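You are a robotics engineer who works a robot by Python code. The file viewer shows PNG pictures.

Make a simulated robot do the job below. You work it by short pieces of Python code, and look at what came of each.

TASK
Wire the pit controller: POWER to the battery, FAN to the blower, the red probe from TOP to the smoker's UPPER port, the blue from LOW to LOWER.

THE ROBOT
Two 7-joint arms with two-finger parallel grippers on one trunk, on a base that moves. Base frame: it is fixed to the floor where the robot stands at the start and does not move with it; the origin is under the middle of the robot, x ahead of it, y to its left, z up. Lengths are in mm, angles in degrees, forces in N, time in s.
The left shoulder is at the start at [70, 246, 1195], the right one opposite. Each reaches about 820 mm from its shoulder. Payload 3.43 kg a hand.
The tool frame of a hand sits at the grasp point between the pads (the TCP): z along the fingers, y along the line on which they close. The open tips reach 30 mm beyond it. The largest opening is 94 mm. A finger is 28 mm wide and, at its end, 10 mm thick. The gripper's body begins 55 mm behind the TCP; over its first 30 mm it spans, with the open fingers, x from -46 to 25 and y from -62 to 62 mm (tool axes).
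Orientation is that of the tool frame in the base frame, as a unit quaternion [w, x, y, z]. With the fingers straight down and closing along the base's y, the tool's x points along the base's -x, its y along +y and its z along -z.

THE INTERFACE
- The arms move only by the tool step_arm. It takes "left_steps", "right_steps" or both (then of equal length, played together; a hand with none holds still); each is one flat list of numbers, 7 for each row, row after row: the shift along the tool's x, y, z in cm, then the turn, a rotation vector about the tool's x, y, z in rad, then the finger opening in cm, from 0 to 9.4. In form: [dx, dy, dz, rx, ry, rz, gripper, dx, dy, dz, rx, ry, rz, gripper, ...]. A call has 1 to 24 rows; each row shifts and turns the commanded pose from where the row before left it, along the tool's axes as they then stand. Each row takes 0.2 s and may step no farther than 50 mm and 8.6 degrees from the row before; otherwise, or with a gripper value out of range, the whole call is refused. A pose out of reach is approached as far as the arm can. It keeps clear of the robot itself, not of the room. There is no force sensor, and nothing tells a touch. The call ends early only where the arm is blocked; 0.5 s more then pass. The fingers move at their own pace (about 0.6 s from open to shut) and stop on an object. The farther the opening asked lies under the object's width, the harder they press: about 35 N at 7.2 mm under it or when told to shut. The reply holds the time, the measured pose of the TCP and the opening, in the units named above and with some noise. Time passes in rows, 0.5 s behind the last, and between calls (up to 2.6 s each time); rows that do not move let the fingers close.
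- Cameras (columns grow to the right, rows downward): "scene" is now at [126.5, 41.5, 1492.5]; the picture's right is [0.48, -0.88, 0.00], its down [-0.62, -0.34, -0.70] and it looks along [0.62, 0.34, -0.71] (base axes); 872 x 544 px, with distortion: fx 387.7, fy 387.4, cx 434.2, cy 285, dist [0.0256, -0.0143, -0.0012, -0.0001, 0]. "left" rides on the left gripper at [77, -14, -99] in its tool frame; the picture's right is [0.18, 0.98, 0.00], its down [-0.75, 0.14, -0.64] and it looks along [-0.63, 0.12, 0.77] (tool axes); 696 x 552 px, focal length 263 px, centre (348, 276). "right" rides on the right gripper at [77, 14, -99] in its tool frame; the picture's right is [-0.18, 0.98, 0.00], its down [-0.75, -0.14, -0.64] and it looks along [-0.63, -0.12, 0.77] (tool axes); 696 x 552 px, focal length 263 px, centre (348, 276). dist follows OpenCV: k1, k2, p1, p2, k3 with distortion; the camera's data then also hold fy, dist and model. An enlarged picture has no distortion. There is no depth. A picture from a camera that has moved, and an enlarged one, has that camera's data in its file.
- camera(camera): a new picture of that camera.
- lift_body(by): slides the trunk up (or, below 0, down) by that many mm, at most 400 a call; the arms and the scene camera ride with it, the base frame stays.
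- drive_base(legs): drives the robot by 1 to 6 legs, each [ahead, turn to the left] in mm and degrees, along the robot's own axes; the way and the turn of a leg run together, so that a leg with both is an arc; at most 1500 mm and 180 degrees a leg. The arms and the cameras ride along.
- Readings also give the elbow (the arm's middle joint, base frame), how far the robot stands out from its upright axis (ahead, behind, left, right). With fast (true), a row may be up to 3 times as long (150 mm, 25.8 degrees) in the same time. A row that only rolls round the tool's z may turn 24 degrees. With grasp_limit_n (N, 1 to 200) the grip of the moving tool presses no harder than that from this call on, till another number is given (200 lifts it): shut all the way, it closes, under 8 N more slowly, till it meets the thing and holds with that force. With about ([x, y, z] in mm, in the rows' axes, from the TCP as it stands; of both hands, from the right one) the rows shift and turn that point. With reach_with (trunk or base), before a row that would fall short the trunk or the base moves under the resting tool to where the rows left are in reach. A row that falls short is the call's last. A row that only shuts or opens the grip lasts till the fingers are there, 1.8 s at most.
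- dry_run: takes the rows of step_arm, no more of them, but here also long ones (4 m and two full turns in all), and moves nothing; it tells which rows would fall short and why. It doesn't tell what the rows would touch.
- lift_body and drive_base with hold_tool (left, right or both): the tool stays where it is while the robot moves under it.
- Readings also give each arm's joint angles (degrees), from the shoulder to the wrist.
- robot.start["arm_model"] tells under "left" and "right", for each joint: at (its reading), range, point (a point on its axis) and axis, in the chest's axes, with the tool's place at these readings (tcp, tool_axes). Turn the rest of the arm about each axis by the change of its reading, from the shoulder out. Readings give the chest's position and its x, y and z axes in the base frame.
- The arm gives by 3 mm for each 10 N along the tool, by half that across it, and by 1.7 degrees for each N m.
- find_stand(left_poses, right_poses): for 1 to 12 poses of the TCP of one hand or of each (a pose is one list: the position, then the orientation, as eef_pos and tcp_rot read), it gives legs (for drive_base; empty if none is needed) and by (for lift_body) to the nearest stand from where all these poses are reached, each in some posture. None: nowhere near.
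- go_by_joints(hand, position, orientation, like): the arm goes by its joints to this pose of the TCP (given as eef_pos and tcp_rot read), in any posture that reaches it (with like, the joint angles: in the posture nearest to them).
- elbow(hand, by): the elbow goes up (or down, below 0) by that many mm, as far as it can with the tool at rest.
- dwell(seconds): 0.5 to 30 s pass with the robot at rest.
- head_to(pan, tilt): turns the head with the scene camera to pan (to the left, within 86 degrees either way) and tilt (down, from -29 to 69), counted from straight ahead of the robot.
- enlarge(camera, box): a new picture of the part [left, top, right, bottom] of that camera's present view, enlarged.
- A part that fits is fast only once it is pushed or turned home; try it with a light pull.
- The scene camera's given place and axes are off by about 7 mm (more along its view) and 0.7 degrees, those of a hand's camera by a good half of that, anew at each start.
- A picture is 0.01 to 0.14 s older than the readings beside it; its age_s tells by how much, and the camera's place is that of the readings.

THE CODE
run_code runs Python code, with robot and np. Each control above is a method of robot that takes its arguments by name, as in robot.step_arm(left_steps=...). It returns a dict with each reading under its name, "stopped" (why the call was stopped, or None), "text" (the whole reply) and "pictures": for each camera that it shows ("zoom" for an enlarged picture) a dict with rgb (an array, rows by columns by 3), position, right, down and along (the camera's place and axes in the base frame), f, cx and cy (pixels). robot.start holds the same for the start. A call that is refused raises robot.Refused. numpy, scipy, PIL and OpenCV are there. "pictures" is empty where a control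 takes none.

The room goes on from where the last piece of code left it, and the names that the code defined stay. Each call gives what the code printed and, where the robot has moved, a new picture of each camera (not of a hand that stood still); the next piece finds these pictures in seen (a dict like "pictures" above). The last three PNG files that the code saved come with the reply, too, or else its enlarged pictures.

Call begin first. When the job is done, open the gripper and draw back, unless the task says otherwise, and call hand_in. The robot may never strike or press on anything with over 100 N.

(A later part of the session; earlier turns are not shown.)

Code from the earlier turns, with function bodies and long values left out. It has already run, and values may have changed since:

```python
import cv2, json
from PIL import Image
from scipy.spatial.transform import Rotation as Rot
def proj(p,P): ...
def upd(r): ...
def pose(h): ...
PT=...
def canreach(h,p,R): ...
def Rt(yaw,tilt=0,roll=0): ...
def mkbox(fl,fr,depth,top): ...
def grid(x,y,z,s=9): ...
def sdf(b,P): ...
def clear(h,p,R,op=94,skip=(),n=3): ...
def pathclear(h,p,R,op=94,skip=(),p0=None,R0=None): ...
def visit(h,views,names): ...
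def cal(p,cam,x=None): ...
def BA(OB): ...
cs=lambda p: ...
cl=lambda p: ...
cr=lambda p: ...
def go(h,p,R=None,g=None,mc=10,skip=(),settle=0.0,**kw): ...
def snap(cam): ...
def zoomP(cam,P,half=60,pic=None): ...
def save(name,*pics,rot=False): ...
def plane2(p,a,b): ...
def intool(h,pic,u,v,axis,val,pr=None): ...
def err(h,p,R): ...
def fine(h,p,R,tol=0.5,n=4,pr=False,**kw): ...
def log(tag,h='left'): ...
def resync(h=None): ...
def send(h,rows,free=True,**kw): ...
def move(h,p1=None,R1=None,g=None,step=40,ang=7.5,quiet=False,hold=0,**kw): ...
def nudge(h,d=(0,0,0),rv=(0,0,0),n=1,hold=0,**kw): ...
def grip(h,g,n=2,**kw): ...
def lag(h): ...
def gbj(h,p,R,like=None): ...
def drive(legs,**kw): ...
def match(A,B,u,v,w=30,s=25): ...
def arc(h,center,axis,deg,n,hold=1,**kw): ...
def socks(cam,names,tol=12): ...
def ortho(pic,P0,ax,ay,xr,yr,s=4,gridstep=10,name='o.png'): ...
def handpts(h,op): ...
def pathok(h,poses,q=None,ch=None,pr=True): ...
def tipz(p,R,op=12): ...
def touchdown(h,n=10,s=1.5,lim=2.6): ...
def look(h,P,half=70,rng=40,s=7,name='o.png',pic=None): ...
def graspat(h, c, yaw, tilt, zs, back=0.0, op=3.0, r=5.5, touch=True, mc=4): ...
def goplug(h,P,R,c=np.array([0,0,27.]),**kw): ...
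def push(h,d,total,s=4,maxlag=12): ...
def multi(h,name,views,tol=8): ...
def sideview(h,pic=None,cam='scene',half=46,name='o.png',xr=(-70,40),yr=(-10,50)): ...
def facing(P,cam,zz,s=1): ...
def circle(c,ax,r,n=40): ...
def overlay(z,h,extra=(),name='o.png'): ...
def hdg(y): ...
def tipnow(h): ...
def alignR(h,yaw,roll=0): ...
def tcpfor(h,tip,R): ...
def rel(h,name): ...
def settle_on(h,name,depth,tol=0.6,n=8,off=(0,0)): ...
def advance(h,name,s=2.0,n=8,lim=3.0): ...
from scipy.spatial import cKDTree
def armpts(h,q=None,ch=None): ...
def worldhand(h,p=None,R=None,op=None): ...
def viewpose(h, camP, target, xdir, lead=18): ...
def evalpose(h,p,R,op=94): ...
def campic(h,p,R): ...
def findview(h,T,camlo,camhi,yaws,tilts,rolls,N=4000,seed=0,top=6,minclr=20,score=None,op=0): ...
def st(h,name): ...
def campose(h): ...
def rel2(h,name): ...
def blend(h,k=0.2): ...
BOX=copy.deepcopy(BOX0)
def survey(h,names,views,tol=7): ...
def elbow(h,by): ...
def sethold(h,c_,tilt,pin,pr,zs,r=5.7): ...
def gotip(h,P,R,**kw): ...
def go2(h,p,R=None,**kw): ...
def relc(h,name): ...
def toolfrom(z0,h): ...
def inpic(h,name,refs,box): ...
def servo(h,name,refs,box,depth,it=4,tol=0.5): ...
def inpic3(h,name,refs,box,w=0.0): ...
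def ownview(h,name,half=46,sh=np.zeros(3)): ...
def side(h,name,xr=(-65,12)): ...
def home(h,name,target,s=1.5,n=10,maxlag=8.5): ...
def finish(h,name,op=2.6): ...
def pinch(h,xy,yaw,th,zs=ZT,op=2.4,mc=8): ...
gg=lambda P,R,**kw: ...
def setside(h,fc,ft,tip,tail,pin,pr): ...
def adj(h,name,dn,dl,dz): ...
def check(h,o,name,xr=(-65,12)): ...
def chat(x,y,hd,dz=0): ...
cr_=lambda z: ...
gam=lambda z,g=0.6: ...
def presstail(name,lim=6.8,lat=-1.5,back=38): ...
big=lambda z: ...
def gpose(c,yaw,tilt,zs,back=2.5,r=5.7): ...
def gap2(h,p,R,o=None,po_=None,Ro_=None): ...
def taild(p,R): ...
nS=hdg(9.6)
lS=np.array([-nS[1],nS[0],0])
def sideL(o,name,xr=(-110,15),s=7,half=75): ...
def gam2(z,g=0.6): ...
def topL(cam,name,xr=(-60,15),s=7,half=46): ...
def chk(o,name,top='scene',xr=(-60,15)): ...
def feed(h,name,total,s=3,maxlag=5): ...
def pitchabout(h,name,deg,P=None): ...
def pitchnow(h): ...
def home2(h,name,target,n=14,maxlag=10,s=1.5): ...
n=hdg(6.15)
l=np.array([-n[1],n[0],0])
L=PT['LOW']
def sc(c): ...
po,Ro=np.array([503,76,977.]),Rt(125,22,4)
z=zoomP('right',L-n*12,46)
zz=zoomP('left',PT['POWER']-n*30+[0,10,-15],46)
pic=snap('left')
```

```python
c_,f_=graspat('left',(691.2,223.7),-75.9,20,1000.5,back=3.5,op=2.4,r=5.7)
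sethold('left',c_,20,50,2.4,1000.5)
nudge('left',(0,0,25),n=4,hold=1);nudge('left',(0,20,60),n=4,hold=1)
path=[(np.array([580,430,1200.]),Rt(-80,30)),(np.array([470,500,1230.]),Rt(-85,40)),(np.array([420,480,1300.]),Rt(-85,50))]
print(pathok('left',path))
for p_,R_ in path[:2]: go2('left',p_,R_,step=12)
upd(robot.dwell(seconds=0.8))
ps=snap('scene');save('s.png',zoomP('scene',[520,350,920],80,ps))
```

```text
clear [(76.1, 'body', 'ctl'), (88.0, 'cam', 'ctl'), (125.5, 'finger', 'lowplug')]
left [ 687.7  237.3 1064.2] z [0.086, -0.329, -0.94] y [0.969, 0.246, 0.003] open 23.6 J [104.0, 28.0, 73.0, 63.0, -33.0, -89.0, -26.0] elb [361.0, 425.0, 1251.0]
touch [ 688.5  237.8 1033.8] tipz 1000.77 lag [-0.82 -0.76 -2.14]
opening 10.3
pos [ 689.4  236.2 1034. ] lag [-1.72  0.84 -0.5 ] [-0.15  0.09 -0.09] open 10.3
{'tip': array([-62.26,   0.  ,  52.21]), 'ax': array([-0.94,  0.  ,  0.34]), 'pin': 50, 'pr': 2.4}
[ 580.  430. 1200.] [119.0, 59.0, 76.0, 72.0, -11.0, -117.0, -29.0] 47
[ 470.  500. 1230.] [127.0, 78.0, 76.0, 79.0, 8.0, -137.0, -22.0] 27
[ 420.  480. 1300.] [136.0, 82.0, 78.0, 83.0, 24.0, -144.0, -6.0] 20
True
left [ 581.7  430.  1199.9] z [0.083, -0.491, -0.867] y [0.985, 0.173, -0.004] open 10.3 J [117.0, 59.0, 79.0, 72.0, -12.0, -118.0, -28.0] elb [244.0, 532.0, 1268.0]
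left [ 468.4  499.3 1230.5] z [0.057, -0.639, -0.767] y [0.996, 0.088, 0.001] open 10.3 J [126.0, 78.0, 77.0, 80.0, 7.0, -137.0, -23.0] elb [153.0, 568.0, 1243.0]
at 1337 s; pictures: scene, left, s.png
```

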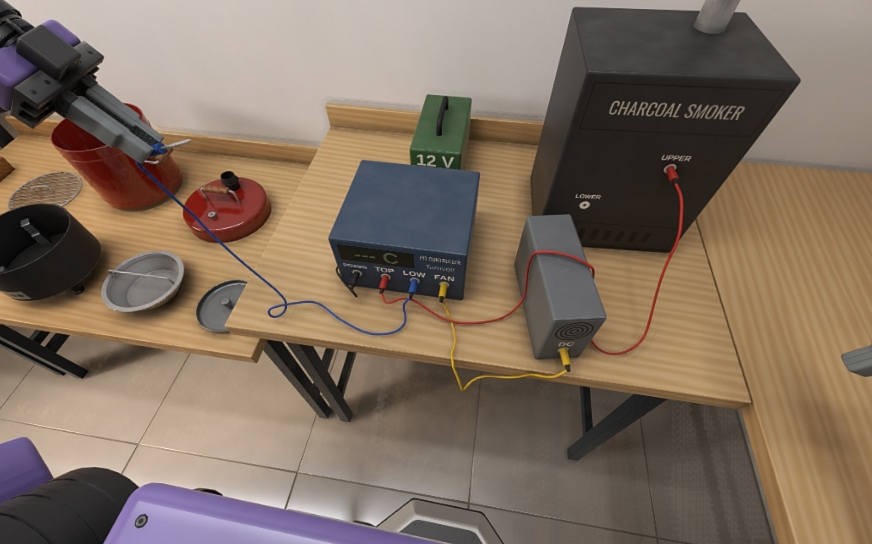

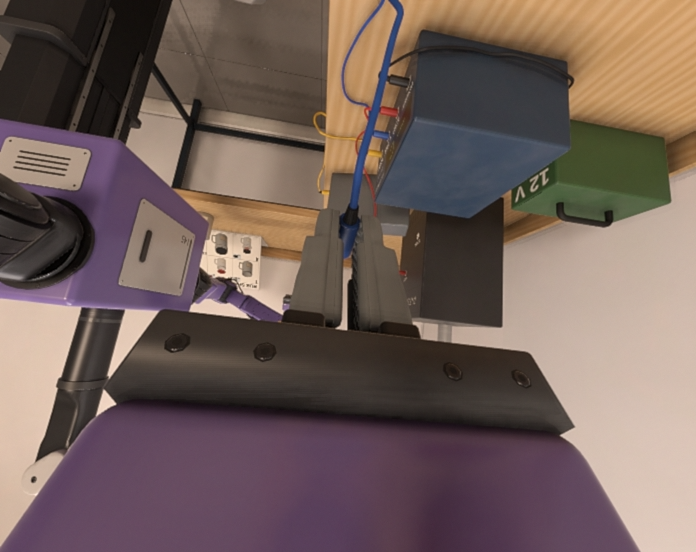

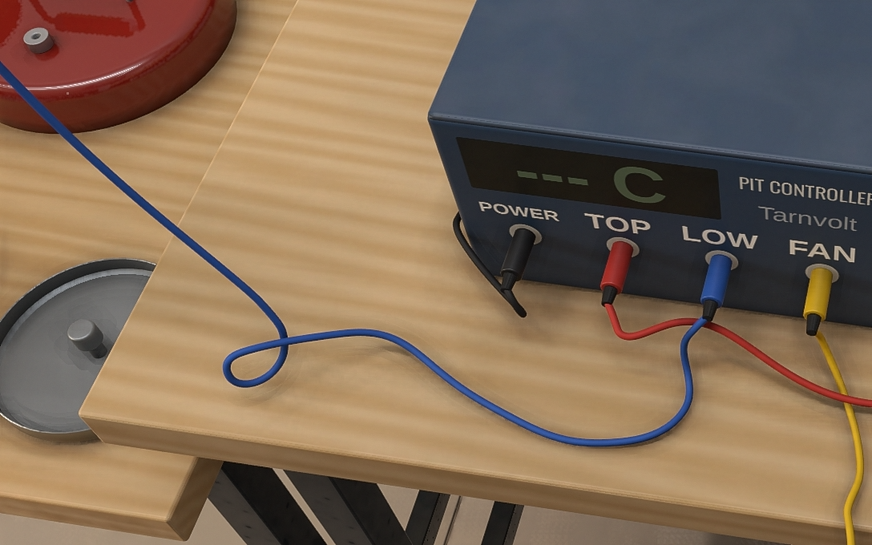

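```python
Tt=np.array([539,204,909.])
path=[(np.array([450,420,1400.]),Rt(-80,60)),(np.array([450,230,1510.]),Rt(-70,70)),(np.array([480,60,1500.]),Rt(-55,70)),(np.array([600,30,1450.]),Rt(-40,60))]
print([round(taild(*x)) for x in path],pathok('left',path))
for p_,R_ in path[:2]: go2('left',p_,R_,step=12)
upd(robot.dwell(seconds=0.8))
ps=snap('scene');za=zoomP('scene',[500,240,950],90,ps)
go2('left',*path[2],step=12,settle=0.8)
ps=snap('scene');save('s.png',za,zoomP('scene',[500,180,950],90,ps))
```

```text
[ 450.  420. 1400.] [136.0, 72.0, 84.0, 78.0, 21.0, -126.0, -6.0] 34
[ 450.  230. 1510.] [144.0, 59.0, 89.0, 90.0, -1.0, -81.0, -1.0] 26
[ 480.   60. 1500.] [154.0, 39.0, 79.0, 97.0, -27.0, -50.0, 18.0] 16
[ 600.   30. 1450.] [151.0, 18.0, 68.0, 78.0, -32.0, -53.0, 26.0] 19
[516, 582, 589, 549] True
left [ 450.7  422.6 1400.2] z [0.151, -0.853, -0.5] y [0.985, 0.172, 0.003] open 10.3 J [138.0, 71.0, 82.0, 76.0, 22.0, -126.0, -6.0] elb [164.0, 556.0, 1280.0]
left [ 450.6  230.8 1510.6] z [0.317, -0.884, -0.343] y [0.942, 0.337, 0.001] open 10.3 J [144.0, 58.0, 88.0, 89.0, 0.0, -82.0, -1.0] elb [193.0, 524.0, 1336.0]
left [ 478.3   60.5 1500.8] z [0.534, -0.774, -0.341] y [0.823, 0.568, -0.001] open 10.3 J [154.0, 39.0, 80.0, 96.0, -27.0, -50.0, 18.0] elb [208.0, 455.0, 1411.0]
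at 1351 s; pictures: scene, left, s.png
```

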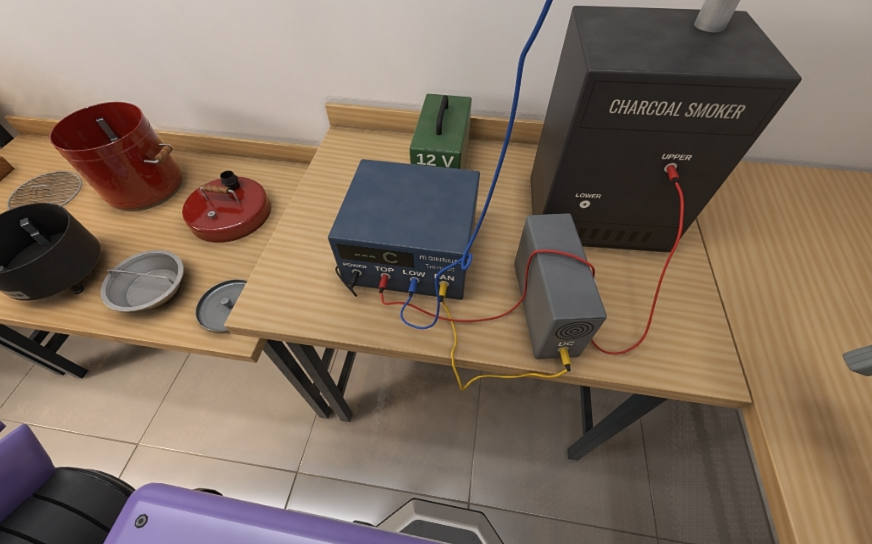

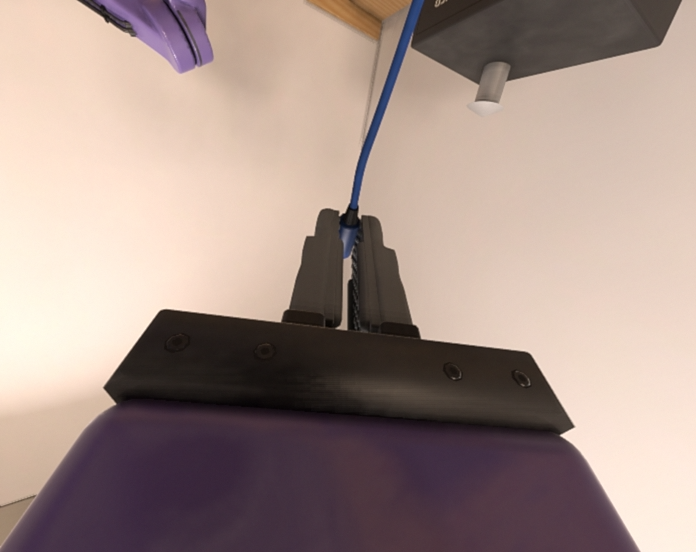

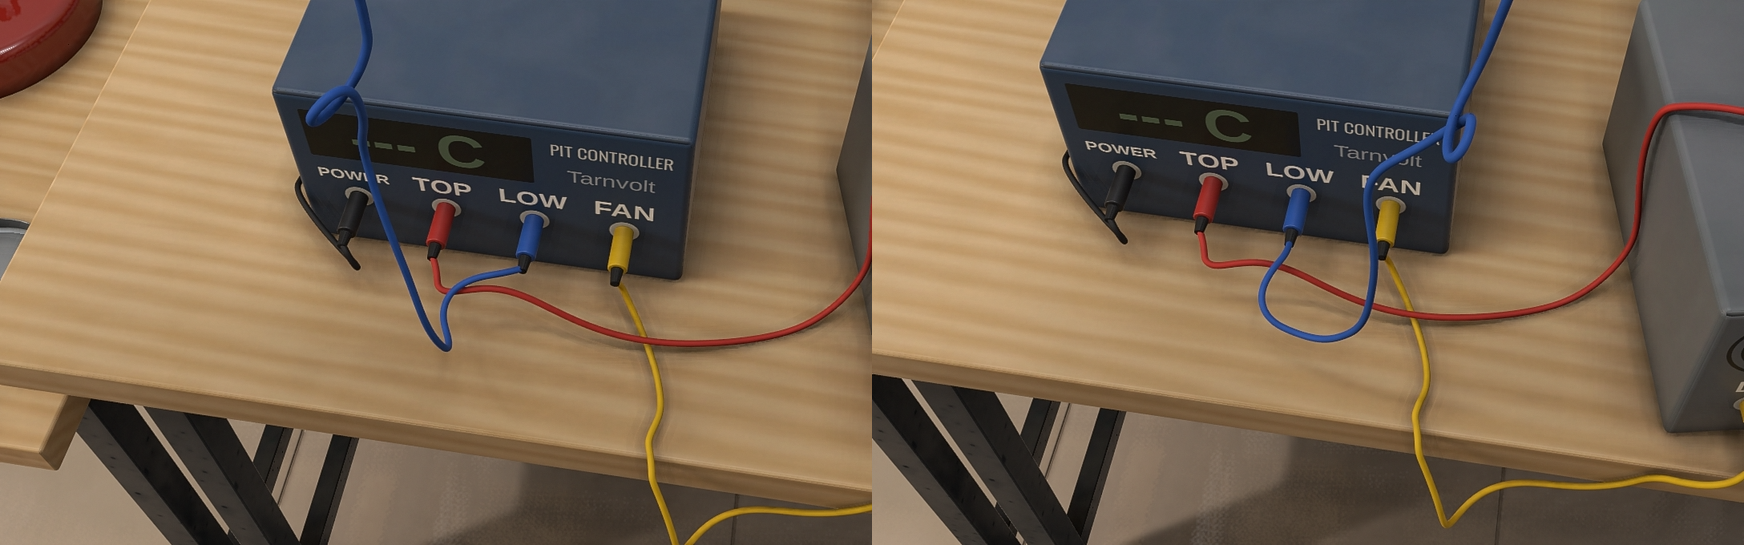

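```python
go2('left',[600,-10,1400],Rt(-40,55),step=12)
go2('right',[540,-430,1120],Rt(90,22))
ch=chat(191,45,-22)
print(taild(*pose('left')),pathok('left',[pose('left')],ch=chat(191,45,6)),pathok('left',[pose('left')],ch=ch),pathok('right',[pose('right')],ch=chat(191,45,6)))
drive([[128,0],[0,-27]],hold_tool='both')
```

```text
left [ 599.   -11.2 1400.4] z [0.629, -0.528, -0.571] y [0.646, 0.764, 0.006] open 10.3 J [150.0, 12.0, 66.0, 78.0, -32.0, -51.0, 29.0] elb [262.0, 335.0, 1438.0]
right [ 540.6 -428.8 1122.2] z [0.003, 0.375, -0.927] y [-1.0, 0.001, -0.003] open 0.0 J [126.0, 90.0, 70.0, 88.0, -21.0, -131.0, -33.0] elb [218.0, -490.0, 1204.0]
[ 598.9  -10.9 1400.5] [167.0, 19.0, 67.0, 100.0, -31.0, -49.0, 43.0] 3
[ 598.9  -10.9 1400.5] [169.0, 48.0, 70.0, 118.0, -46.0, -81.0, 77.0] 1
[ 540.6 -428.8 1122.2] [121.0, 114.0, 86.0, 109.0, -5.0, -153.0, -14.0] 11
517.0397564275861 True True True
base [189.8, 46.9, -20.8] None
left [ 599.7   -8.2 1401.6] z [0.628, -0.527, -0.572] y [0.644, 0.765, 0.001] open 10.3 J [170.0, 47.0, 69.0, 118.0, -46.0, -78.0, 75.0] elb [460.0, 413.0, 1410.0]
right [ 542.3 -428.  1122.1] z [-0.003, 0.369, -0.929] y [-1.0, 0.001, 0.003] open 0.0 J [119.0, 64.0, 69.0, 90.0, -18.0, -115.0, -46.0] elb [212.0, -491.0, 1261.0]
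at 1365 s; pictures: scene, right, left
```

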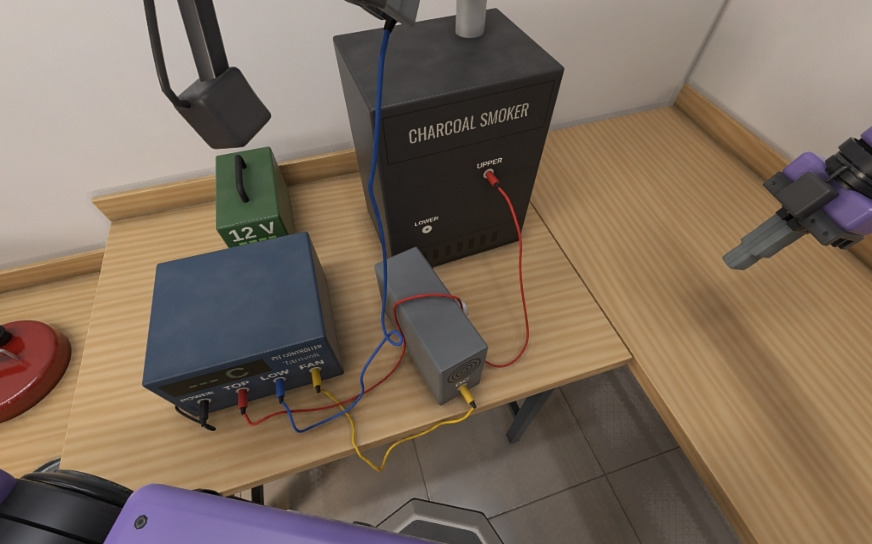

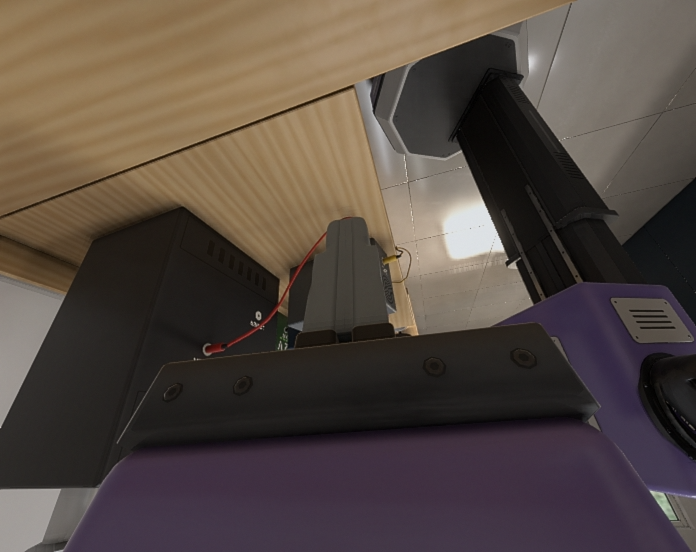

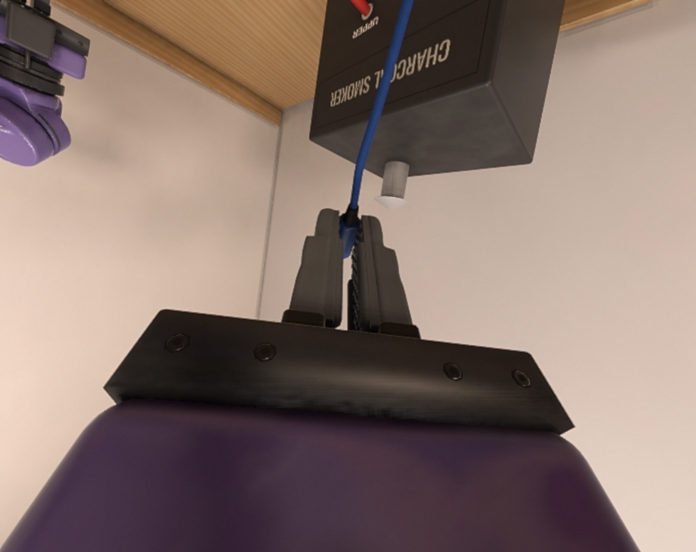

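```python
ps=snap('scene');z=zoomP('scene',[680,-40,998],70,ps)
im=ortho(gam2(z,0.8),[0,0,998],np.array([0,-1.,0]),np.array([-1.,0,0]),(-70,150),(-800,-580),s=4,gridstep=20,name=None)
b=BOX['blower'];im=np.ascontiguousarray(im)
def px(P): return (int((-P[1]+70)*4),int((-P[0]+800)*4))
cs_=[b['c']+b['R']@(b['h']*[i,j,1]) for i,j in((1,1),(1,-1),(-1,-1),(-1,1))]
cv2.polylines(im,[np.int32([px(c) for c in cs_])],True,(255,255,0),1)
W=PT['LOWER'];cv2.line(im,px(W),px(W-nS*200),(255,0,0),1)
Image.fromarray(im).save('o.png');print(cs_)
R=alignR('left',9.6)
for d in (-30,-20,-10,0,25,50): print(d,clear('left',tcpfor('left',W+nS*d,R),R,11))
print(clear('left',tcpfor('left',W+nS*50,R),R,24))
```

```text
[array([705.89,  43.86, 997.  ]), array([734.1 , -36.33, 997.  ]), array([ 528.46, -108.69,  997.  ]), array([500.25, -28.51, 997.  ])]
-30 [(4.4, 'finger', 'blower'), (35.4, 'finger', 'nozzle'), (52.8, 'body', 'blower')]
-20 [(4.9, 'finger', 'blower'), (41.4, 'finger', 'nozzle'), (52.8, 'body', 'blower')]
-10 [(4.9, 'finger', 'blower'), (48.7, 'finger', 'nozzle'), (52.8, 'body', 'blower')]
0 [(5.3, 'finger', 'blower'), (48.3, 'body', 'upplug'), (52.8, 'body', 'blower')]
25 [(8.0, 'finger', 'blower'), (27.8, 'body', 'smoker'), (27.8, 'finger', 'smoker')]
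50 [(2.8, 'body', 'smoker'), (2.8, 'finger', 'smoker'), (11.8, 'finger', 'blower')]
[(2.8, 'body', 'smoker'), (2.8, 'finger', 'smoker'), (7.1, 'finger', 'blower')]
at 1365 s; pictures: o.png
```

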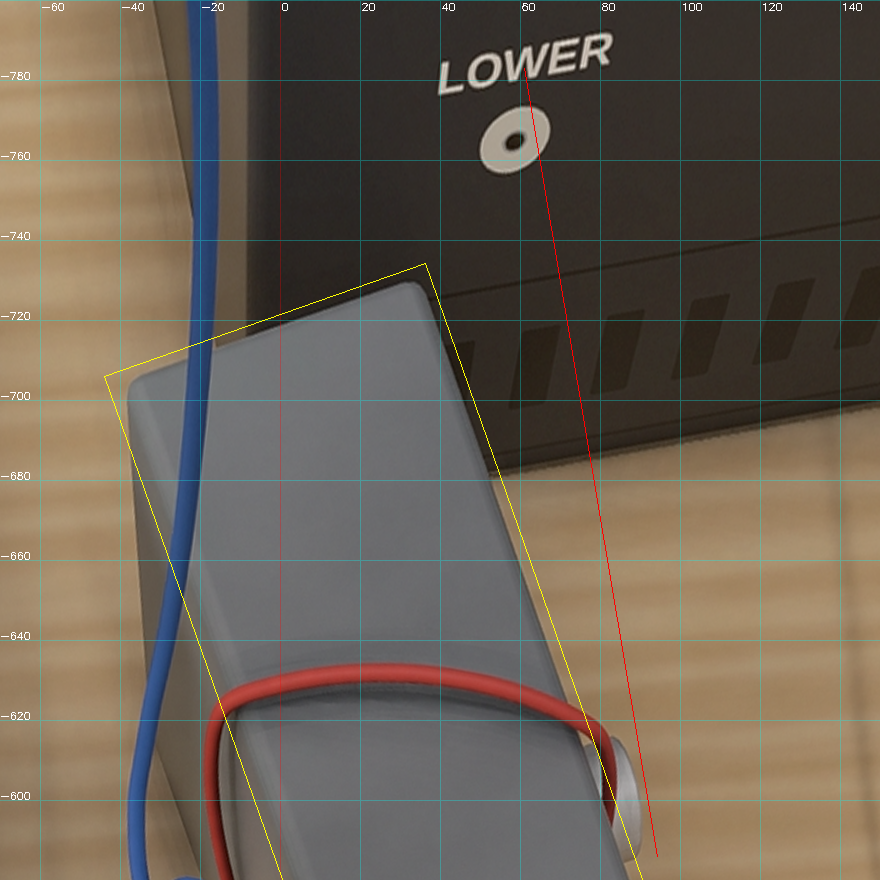

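```python
path=[(np.array([600,-90,1300.]),Rt(-45,45)),(np.array([590,-160,1170.]),Rt(-45,28)),(np.array([620,-150,1090.]),Rt(-20,20)),(tcpfor('left',W-nS*35-lS*15+[0,0,45],R),R),(tcpfor('left',W-nS*20-lS*8,R),R),(tcpfor('left',W+nS*51,R),R)]
print([round(taild(*x)) for x in path],pathok('left',path))
for p_,R_ in path[:2]: go2('left',p_,R_,step=12)
upd(robot.dwell(seconds=0.8))
ps=snap('scene');za=zoomP('scene',[580,20,950],110,ps)
go2('left',*path[2],step=12,settle=0.8)
ps=snap('scene');save('s.png',za,zoomP('scene',[580,20,950],110,ps))
```

```text
[ 600.  -90. 1300.] [158.0, 34.0, 68.0, 117.0, -51.0, -68.0, 76.0] 12
[ 590. -160. 1170.] [144.0, 14.0, 65.0, 108.0, -48.0, -65.0, 78.0] 26
[ 620. -150. 1090.] [141.0, 4.0, 54.0, 102.0, -43.0, -65.0, 97.0] 27
[ 675.69  -94.44 1052.05] [142.0, 1.0, 41.0, 100.0, -39.0, -64.0, 117.0] 24
[ 689.32  -85.04 1007.05] [137.0, -0.0, 38.0, 101.0, -45.0, -57.0, 117.0] 23
[ 757.99  -65.31 1007.05] [131.0, 5.0, 35.0, 92.0, -46.0, -59.0, 108.0] 28
[472, 431, 390, 346, 331, 349] True
left [ 601.4  -89.1 1300.1] z [0.501, -0.5, -0.707] y [0.708, 0.707, 0.002] open 10.3 J [149.0, 36.0, 76.0, 117.0, -55.0, -76.0, 81.0] elb [522.0, 337.0, 1404.0]
left [ 590.1 -161.3 1168.6] z [0.331, -0.332, -0.883] y [0.707, 0.708, -0.001] open 10.3 J [136.0, 17.0, 71.0, 108.0, -53.0, -72.0, 83.0] elb [557.0, 231.0, 1398.0]
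left [ 619.1 -149.  1088.9] z [0.323, -0.121, -0.939] y [0.341, 0.94, -0.004] open 10.3 J [134.0, 8.0, 60.0, 102.0, -50.0, -72.0, 103.0] elb [552.0, 188.0, 1386.0]
at 1374 s; pictures: scene, left, s.png
```

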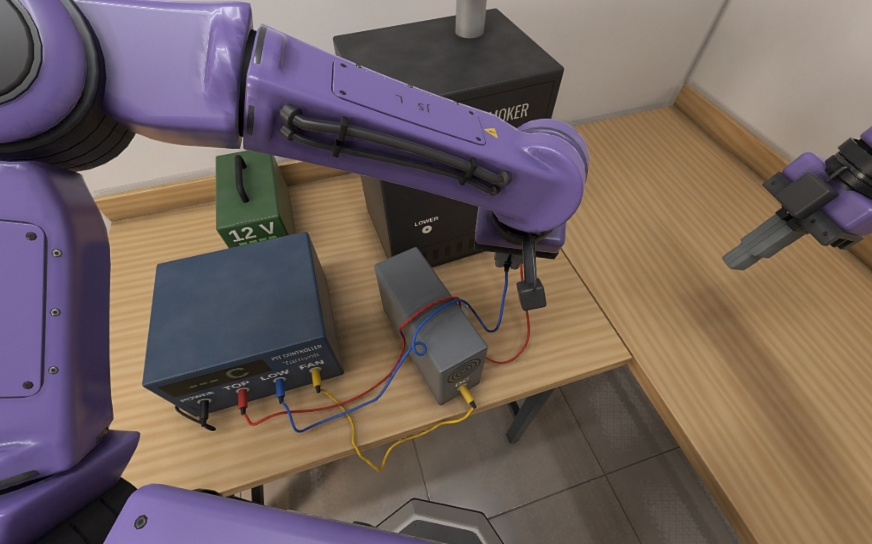

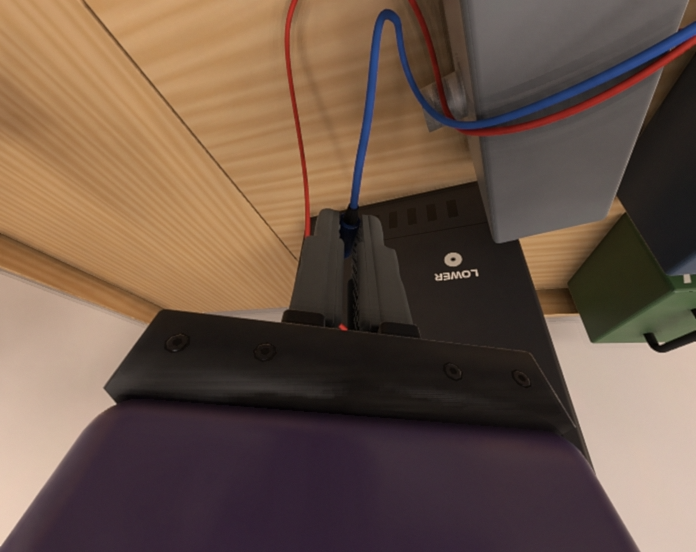

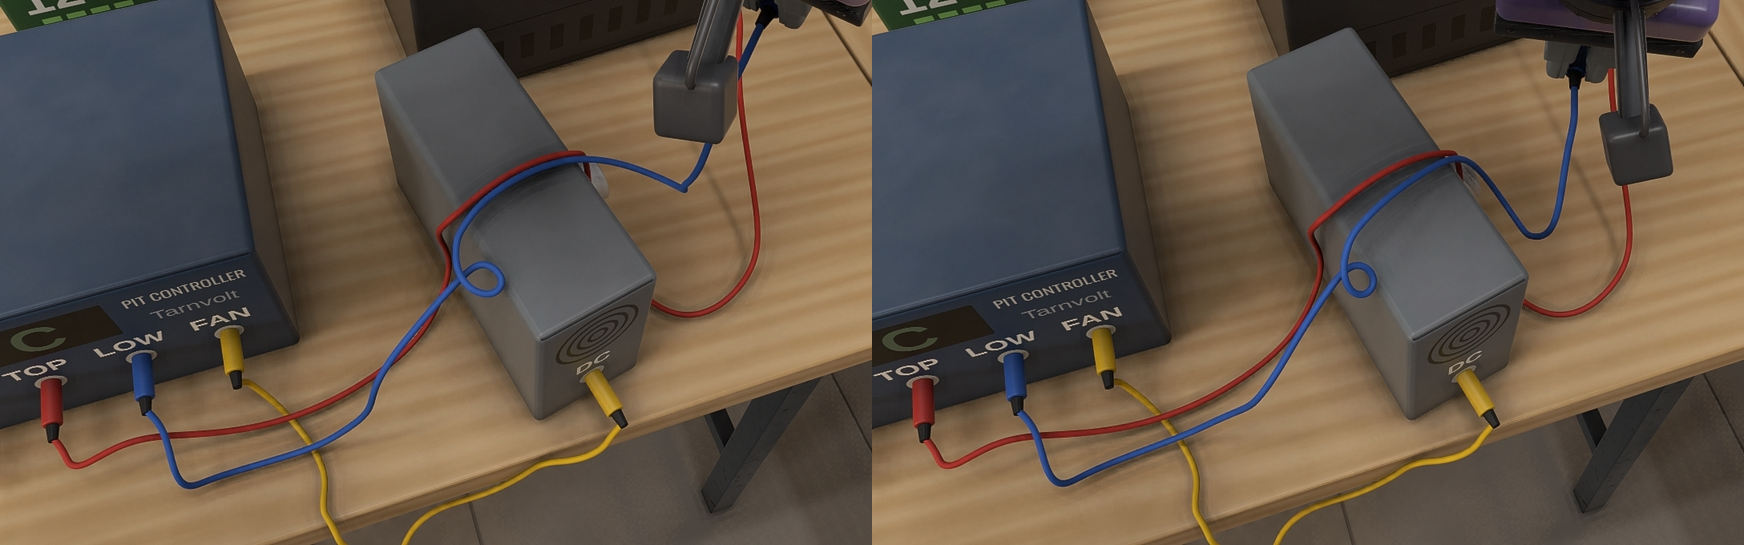

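```python
go2('left',*path[3],step=12);go2('left',*path[4],step=10,settle=0.8,mc=8)
pr_=snap('right');ps=snap('scene');pl=snap('left')
BOX['rcord3']=dict(c=np.array([700,-188,985.]),R=Rot.from_euler('zy',[9,-48],degrees=True).as_matrix(),h=np.array([135,16,45.]))
BOX['rcord3']['R']=Rot.from_euler('z',9,degrees=True).as_matrix()@Rot.from_euler('y',-48,degrees=True).as_matrix()
save('s.png',zoomP('right',[700,-150,980],100,pr_))
T=W-nS*15
def sc(c):
    d=c-T; return np.linalg.norm(d)+1.0*abs(d@nS+25)+2*abs(d[2])
sv=BOX.pop('rcord3')
res=findview('right',T,T+[-50,-330,-40],T+[40,-170,40],(60,175),(0,70),(-35,35),N=7000,top=10,score=sc,minclr=25)
BOX['rcord3']=sv
for p_,R_,q_ in res: print(clear('right',p_,R_,0,n=2))
```

```text
left [ 675.9  -94.7 1051.9] z [0.335, 0.054, -0.941] y [-0.165, 0.986, -0.003] open 10.3 J [136.0, 7.0, 48.0, 101.0, -46.0, -71.0, 123.0] elb [548.0, 184.0, 1390.0]
left [ 687.6  -86.  1005.4] z [0.335, 0.054, -0.941] y [-0.165, 0.986, -0.003] open 10.3 J [131.0, 6.0, 44.0, 100.0, -53.0, -66.0, 124.0] elb [566.0, 177.0, 1370.0]
241 [ 667. -191.  990.] [140.  55. -34.] clr 33 link 48 (76, 115) cam [ 758. -277.  976.] [81.0, 13.0, 84.0, 41.0, 14.0, -130.0, -104.0]
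244 [ 675. -202.  951.] [151.  33. -31.] clr 34 link 56 (60, 201) cam [ 763. -288.  978.] [82.0, 20.0, 85.0, 55.0, -14.0, -107.0, -117.0]
246 [ 700. -205.  916.] [156.  12. -31.] clr 26 link 76 (72, 271) cam [ 767. -292.  978.] [79.0, 26.0, 87.0, 67.0, -40.0, -81.0, -124.0]
251 [ 686. -216.  953.] [151.  33. -31.] clr 37 link 57 (90, 207) cam [ 774. -302.  981.] [82.0, 18.0, 85.0, 49.0, -12.0, -111.0, -118.0]
258 [ 666. -185.  955.] [140.  38. -21.] clr 25 link 52 (77, 253) cam [ 743. -282.  978.] [84.0, 21.0, 83.0, 60.0, -15.0, -104.0, -101.0]
264 [ 701. -192.  979.] [132.  44. -32.] clr 26 link 59 (194, 206) cam [ 767. -299.  986.] [81.0, 19.0, 88.0, 51.0, -8.0, -104.0, -108.0]
265 [ 677. -205.  978.] [151.  39. -35.] clr 28 link 54 (92, 140) cam [ 770. -289.  994.] [83.0, 17.0, 85.0, 48.0, -3.0, -117.0, -116.0]
266 [ 692. -208.  947.] [143.  36. -26.] clr 35 link 48 (121, 256) cam [ 771. -303.  972.] [81.0, 16.0, 85.0, 47.0, -14.0, -109.0, -110.0]
273 [ 650. -191.  983.] [137.  50. -31.] clr 31 link 73 (57, 139) cam [ 733. -286.  979.] [82.0, 24.0, 84.0, 59.0, 1.0, -112.0, -106.0]
274 [ 674. -205. 1003.] [131.  65. -29.] clr 36 link 61 (114, 122) cam [ 756. -297.  972.] [80.0, 8.0, 84.0, 27.0, 31.0, -146.0, -87.0]
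Traceback (most recent call last):
  File "code222", line 12, in <module>
    for p_,R_,q_ in res: print(clear('right',p_,R_,0,n=2))
                               ~~~~~^^^^^^^^^^^^^^^^^^^^^
  File "code20", line 31, in clear
    W=np.array(p)+G@R.T
                    ^^^
AttributeError: 'tuple' object has no attribute 'T'
at 1379 s; pictures: scene, left, s.png
```

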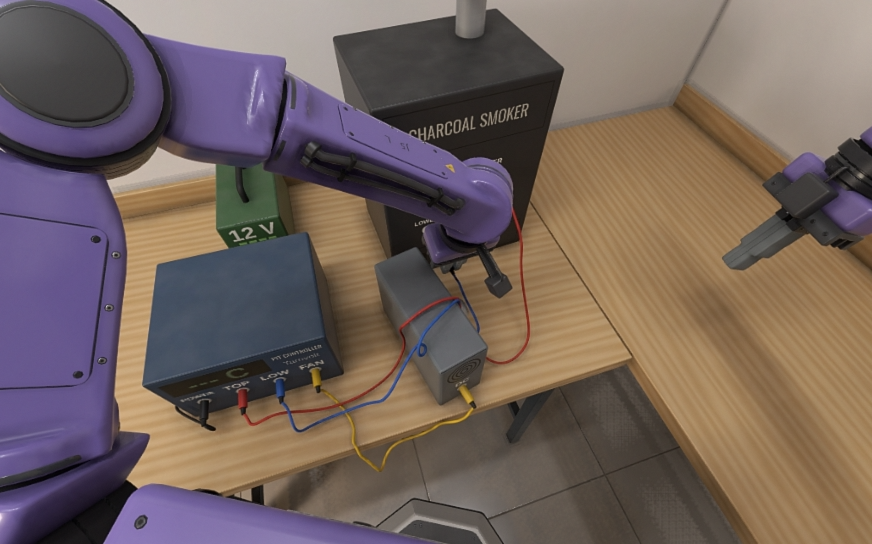

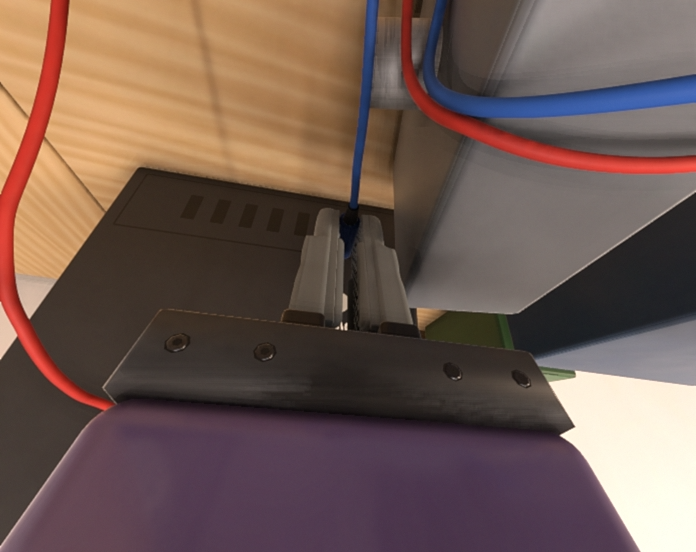

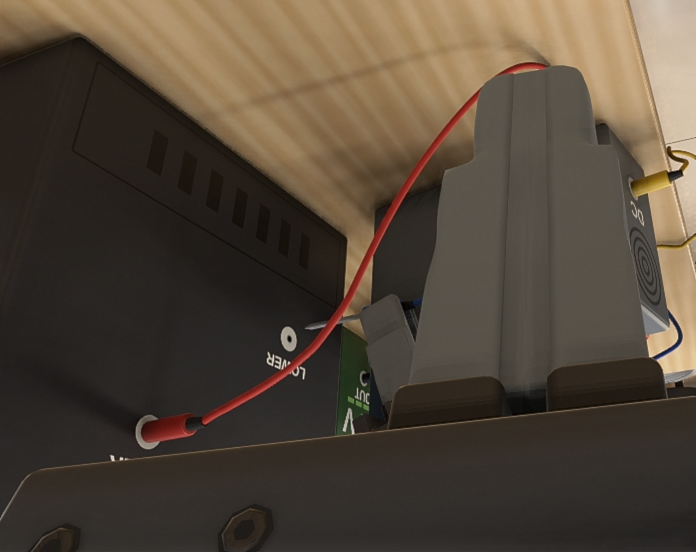

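```python
BOX.pop('rcord3')
RC=np.array([[764,-175,1070],[735,-183,1045],[700,-190,1010],[670,-195,960],[640,-198,910],[610,-195,875],[580,-170,862]],float)
RC=np.vstack([np.linspace(a,b,8) for a,b in zip(RC[:-1],RC[1:])])
print([np.round(proj(ps,p_)).tolist() for p_ in RC[::8]],[np.round(proj(pr_,p_)).tolist() for p_ in RC[::8]])
for po,a in (([700,-275,950.],(147,33,-28)),([705,-262,930.],(150,20,-30)),([690,-270,975.],(142,45,-30))):
    Ro=Rt(*a);pc=campic('right',np.array(po),Ro)
    print(po,cKDTree(RC).query(worldhand('right',np.array(po),Ro))[0].min(),clear('right',po,Ro,0,n=2),pc['position'].round(),proj(pc,W),proj(pc,W-nS*70),pathok('right',[(np.array([640,-400,1040.]),Rt(120,28,-15)),(np.array(po),Ro)],pr=False))
```

```text
[[498.0, 188.0], [506.0, 212.0], [513.0, 242.0], [516.0, 274.0], [518.0, 304.0], [518.0, 329.0]] [[229.0, 346.0], [247.0, 326.0], [269.0, 300.0], [288.0, 268.0], [305.0, 238.0], [323.0, 220.0]]
[700, -275, 950.0] 56.01156479632807 [(50.1, 'body', 'smoker'), (58.1, 'finger', 'table')] [ 782. -366.  980.] [ 97.61 232.87] [186.5  269.63] True
[705, -262, 930.0] 50.408848037492014 [(38.3, 'finger', 'table'), (56.5, 'body', 'smoker')] [ 774. -354.  981.] [ 94.51 259.84] [179.4  305.58] True
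[690, -270, 975.0] 46.1389596138594 [(52.0, 'body', 'smoker'), (84.7, 'finger', 'table')] [ 776. -362.  981.] [105.4  180.55] [198.35 219.04] True
at 1379 s; pictures: none, as the robot has not moved
```

```python
po,Ro=np.array([690,-272,975.]),Rt(142,45,-30)
go2('right',[650,-390,1040],Rt(130,35,-20),step=25)
go2('right',po,Ro,step=15,settle=0.5)
gotip('left',W-nS*12-lS*3,R,step=5,mc=4,settle=0.8)
print(relc('left','LOWER'),rel('left','LOWER'),rel2('left','LOWER'))
a=sideL('right','LOWER');b=topL('scene','LOWER',xr=(-110,15))
im,z=ownview('left','LOWER')
Image.fromarray(np.vstack([a,b])).save('o.png');Image.fromarray(im).save('s.png')
```

```text
right [ 649.  -390.9 1039.5] z [-0.151, 0.623, -0.768] y [-0.718, -0.603, -0.349] open 0.0 J [95.0, 36.0, 78.0, 50.0, -1.0, -124.0, -100.0] elb [350.0, -434.0, 1211.0]
every row is in reach
right [ 688.4 -271.2  972.8] z [-0.336, 0.714, -0.614] y [-0.531, -0.682, -0.503] open 0.0 J [82.0, 7.0, 80.0, 17.0, 16.0, -142.0, -107.0] elb [434.0, -319.0, 1146.0]
left [ 696.8  -78.4 1007.3] z [0.337, 0.052, -0.94] y [-0.165, 0.986, -0.005] open 10.3 J [131.0, 8.0, 44.0, 101.0, -53.0, -65.0, 123.0] elb [570.0, 185.0, 1369.0]
[-11.93  -3.01   0.04] [-11.53  -2.97   0.2 ] [-12.81  -4.52  -1.53]
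top view: per mm up: fwd 0.89 left -0.3
at 1386 s; pictures: scene, right, left, o.png, s.png
```

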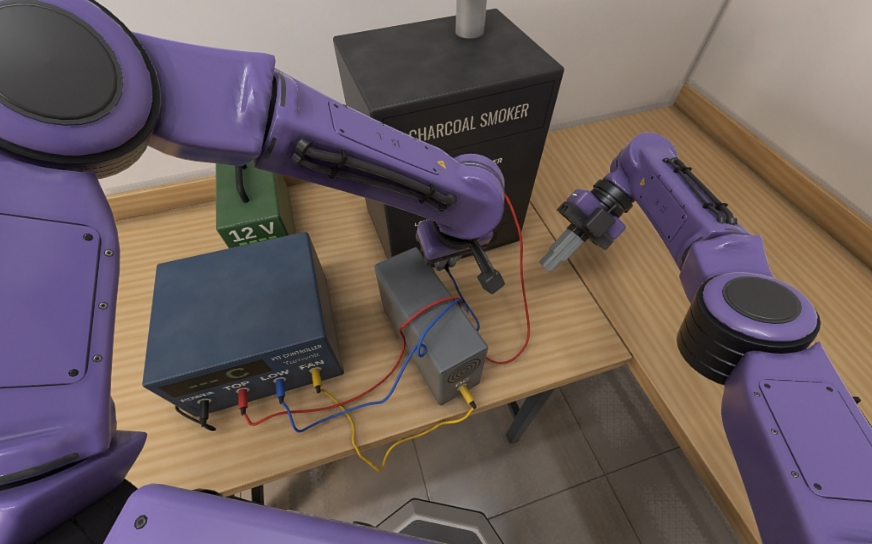

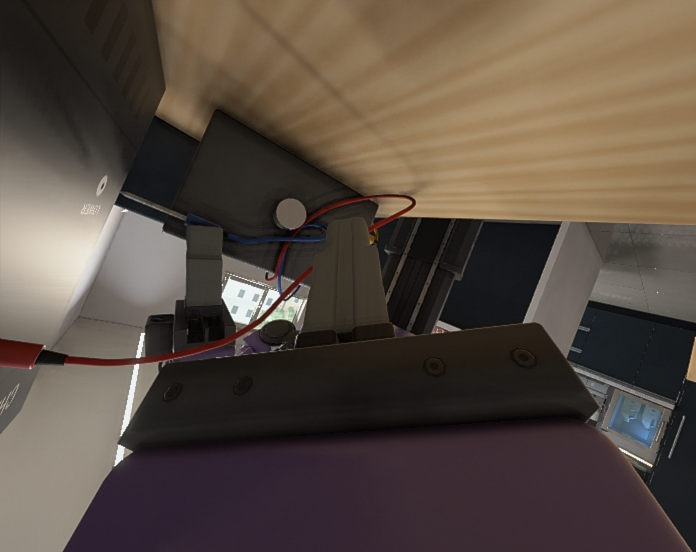

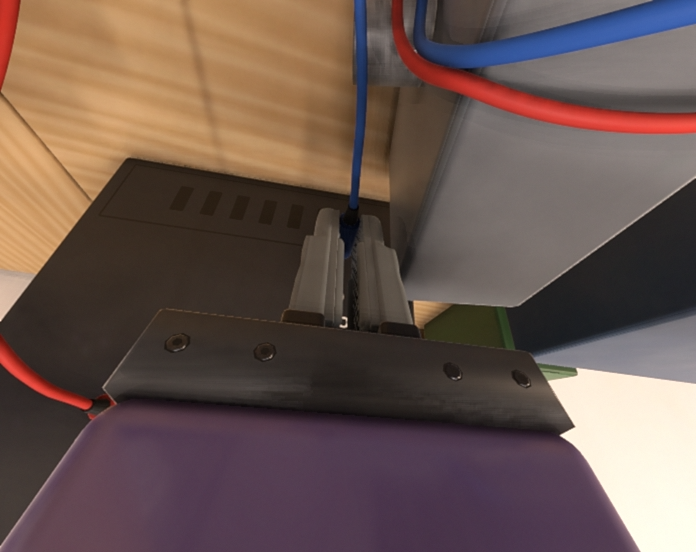

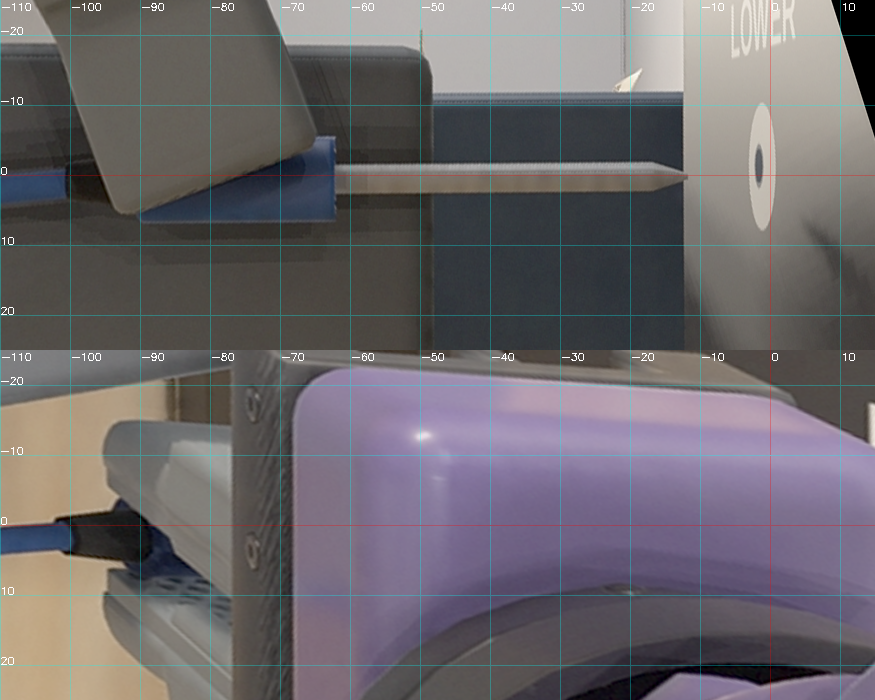

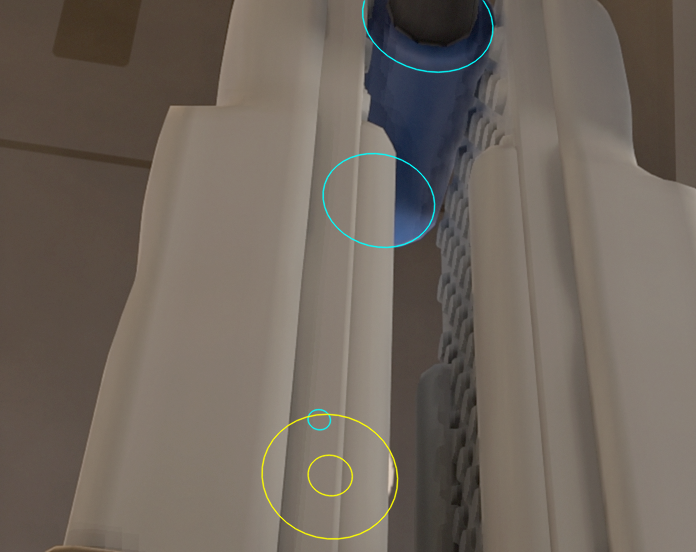

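```python
adj('left','LOWER',7,2.0,1.5);upd(robot.dwell(seconds=0.8))
print(relc('left','LOWER'),rel('left','LOWER'),rel2('left','LOWER'))
a=sideL('right','LOWER',xr=(-50,13),s=11,half=46)
im,z=ownview('left','LOWER')
save('o.png',dict(rgb=a[110:440]),dict(rgb=cv2.resize(im[330:552,240:500],None,fx=1.5,fy=1.5,interpolation=cv2.INTER_CUBIC)))
```

```text
[-4.93 -1.01  1.54] [-5.12 -2.23 -0.4 ] [-6.71 -1.78 -0.53]
at 1388 s; pictures: scene, left, o.png
```

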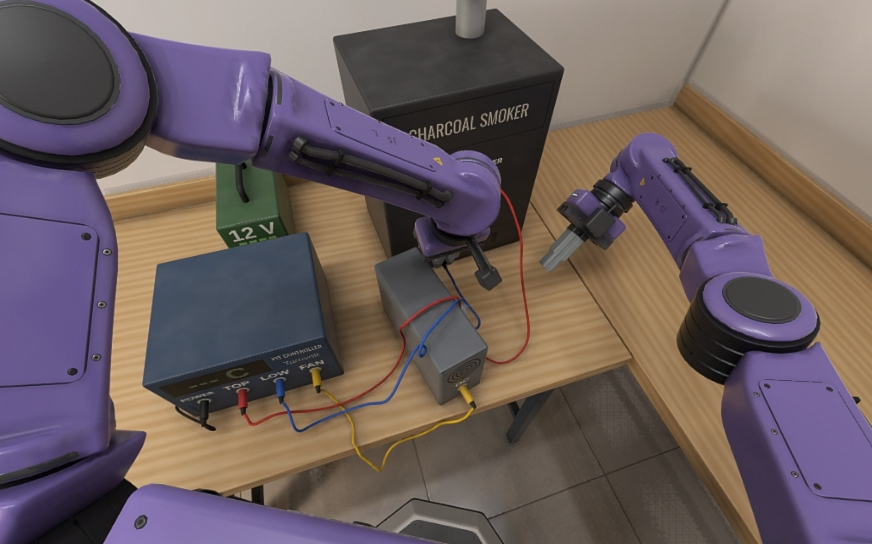

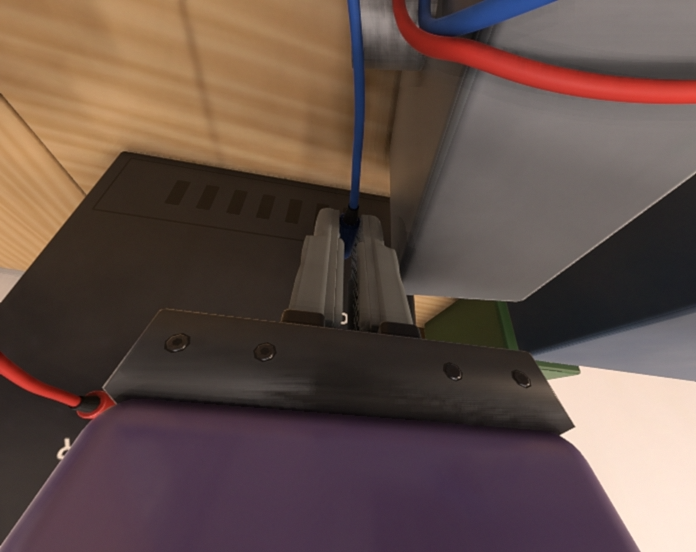

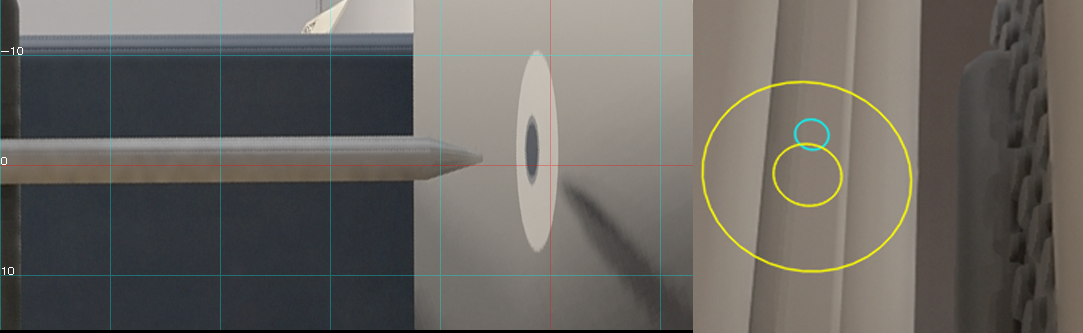

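```python
adj('left','LOWER',2,0,0.6)
feed('left','LOWER',12,s=2,maxlag=3.5)
a=sideL('right','LOWER',xr=(-50,13),s=11,half=46)
im,z=ownview('left','LOWER')
save('o.png',dict(rgb=a[110:440]),dict(rgb=im[200:552,240:500]))
```

```text
rel [-1.96 -2.16  2.6 ] lag [ 1.02  0.93 -0.5 ] rot [0.22 0.   0.08] 10.3
rel [-0.56 -2.5   1.85] lag [1.56 1.28 0.1 ] rot [ 0.23 -0.11  0.08] 10.3
rel [ 2.24 -1.9   2.77] lag [ 0.94  1.42 -0.3 ] rot [-0.19  0.22 -0.34] 10.3
rel [ 5.86 -1.5   1.57] lag [-0.67  1.02  0.9 ] rot [-0.19  0.22 -0.34] 10.3
rel [ 6.8  -1.58  1.76] lag [0.39 0.87 0.7 ] rot [-0.1   0.22 -0.21] 10.3
rel [10.88 -2.49  1.5 ] lag [-1.75  1.57  0.8 ] rot [ 0.01  0.12 -0.08] 10.3
at 1394 s; pictures: scene, left, o.png
```

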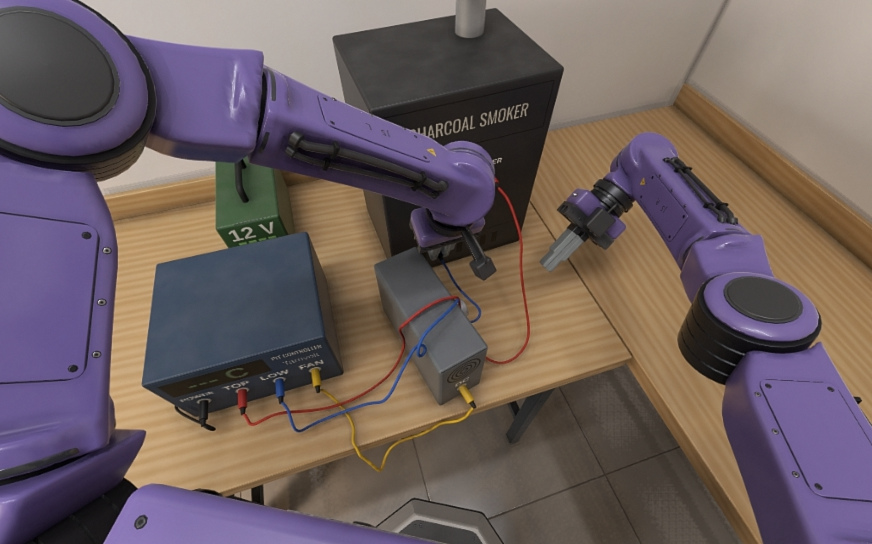

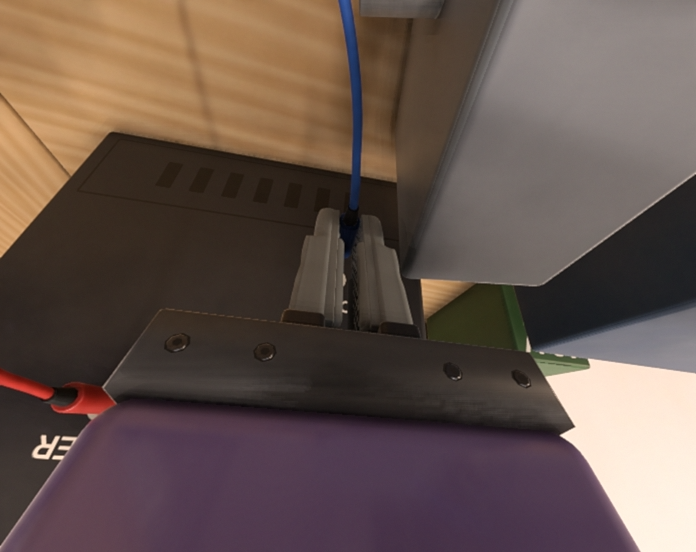

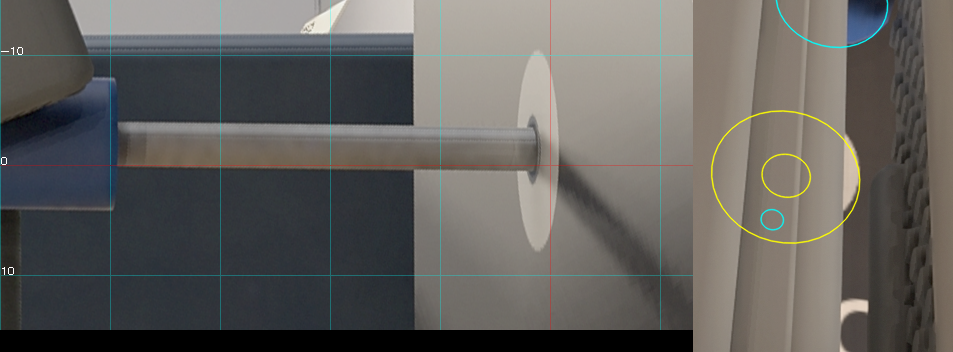

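```python
adj('left','LOWER',0,-0.7,-0.6)
feed('left','LOWER',16,s=4,maxlag=4)
print(pitchnow('left'))
a=sideL('right','LOWER',xr=(-50,13),s=11,half=46)
save('o.png',dict(rgb=a[110:440]))
```

```text
rel [13.03 -1.84  1.77] lag [0.16 0.51 0.1 ] rot [-0.21  0.21 -0.23] 10.3
rel [16.75 -1.38  1.92] lag [ 0.38  0.34 -0.2 ] rot [-0.16  0.11 -0.46] 10.3
rel [19.94 -1.58  1.19] lag [1.14 0.99 0.4 ] rot [-0.33 -0.02 -0.72] 10.1
rel [23.08 -1.14  0.69] lag [2.   0.41 0.9 ] rot [-0.35 -0.02 -0.61] 10.1
0.02925918651212595
at 1399 s; pictures: scene, left, o.png
```

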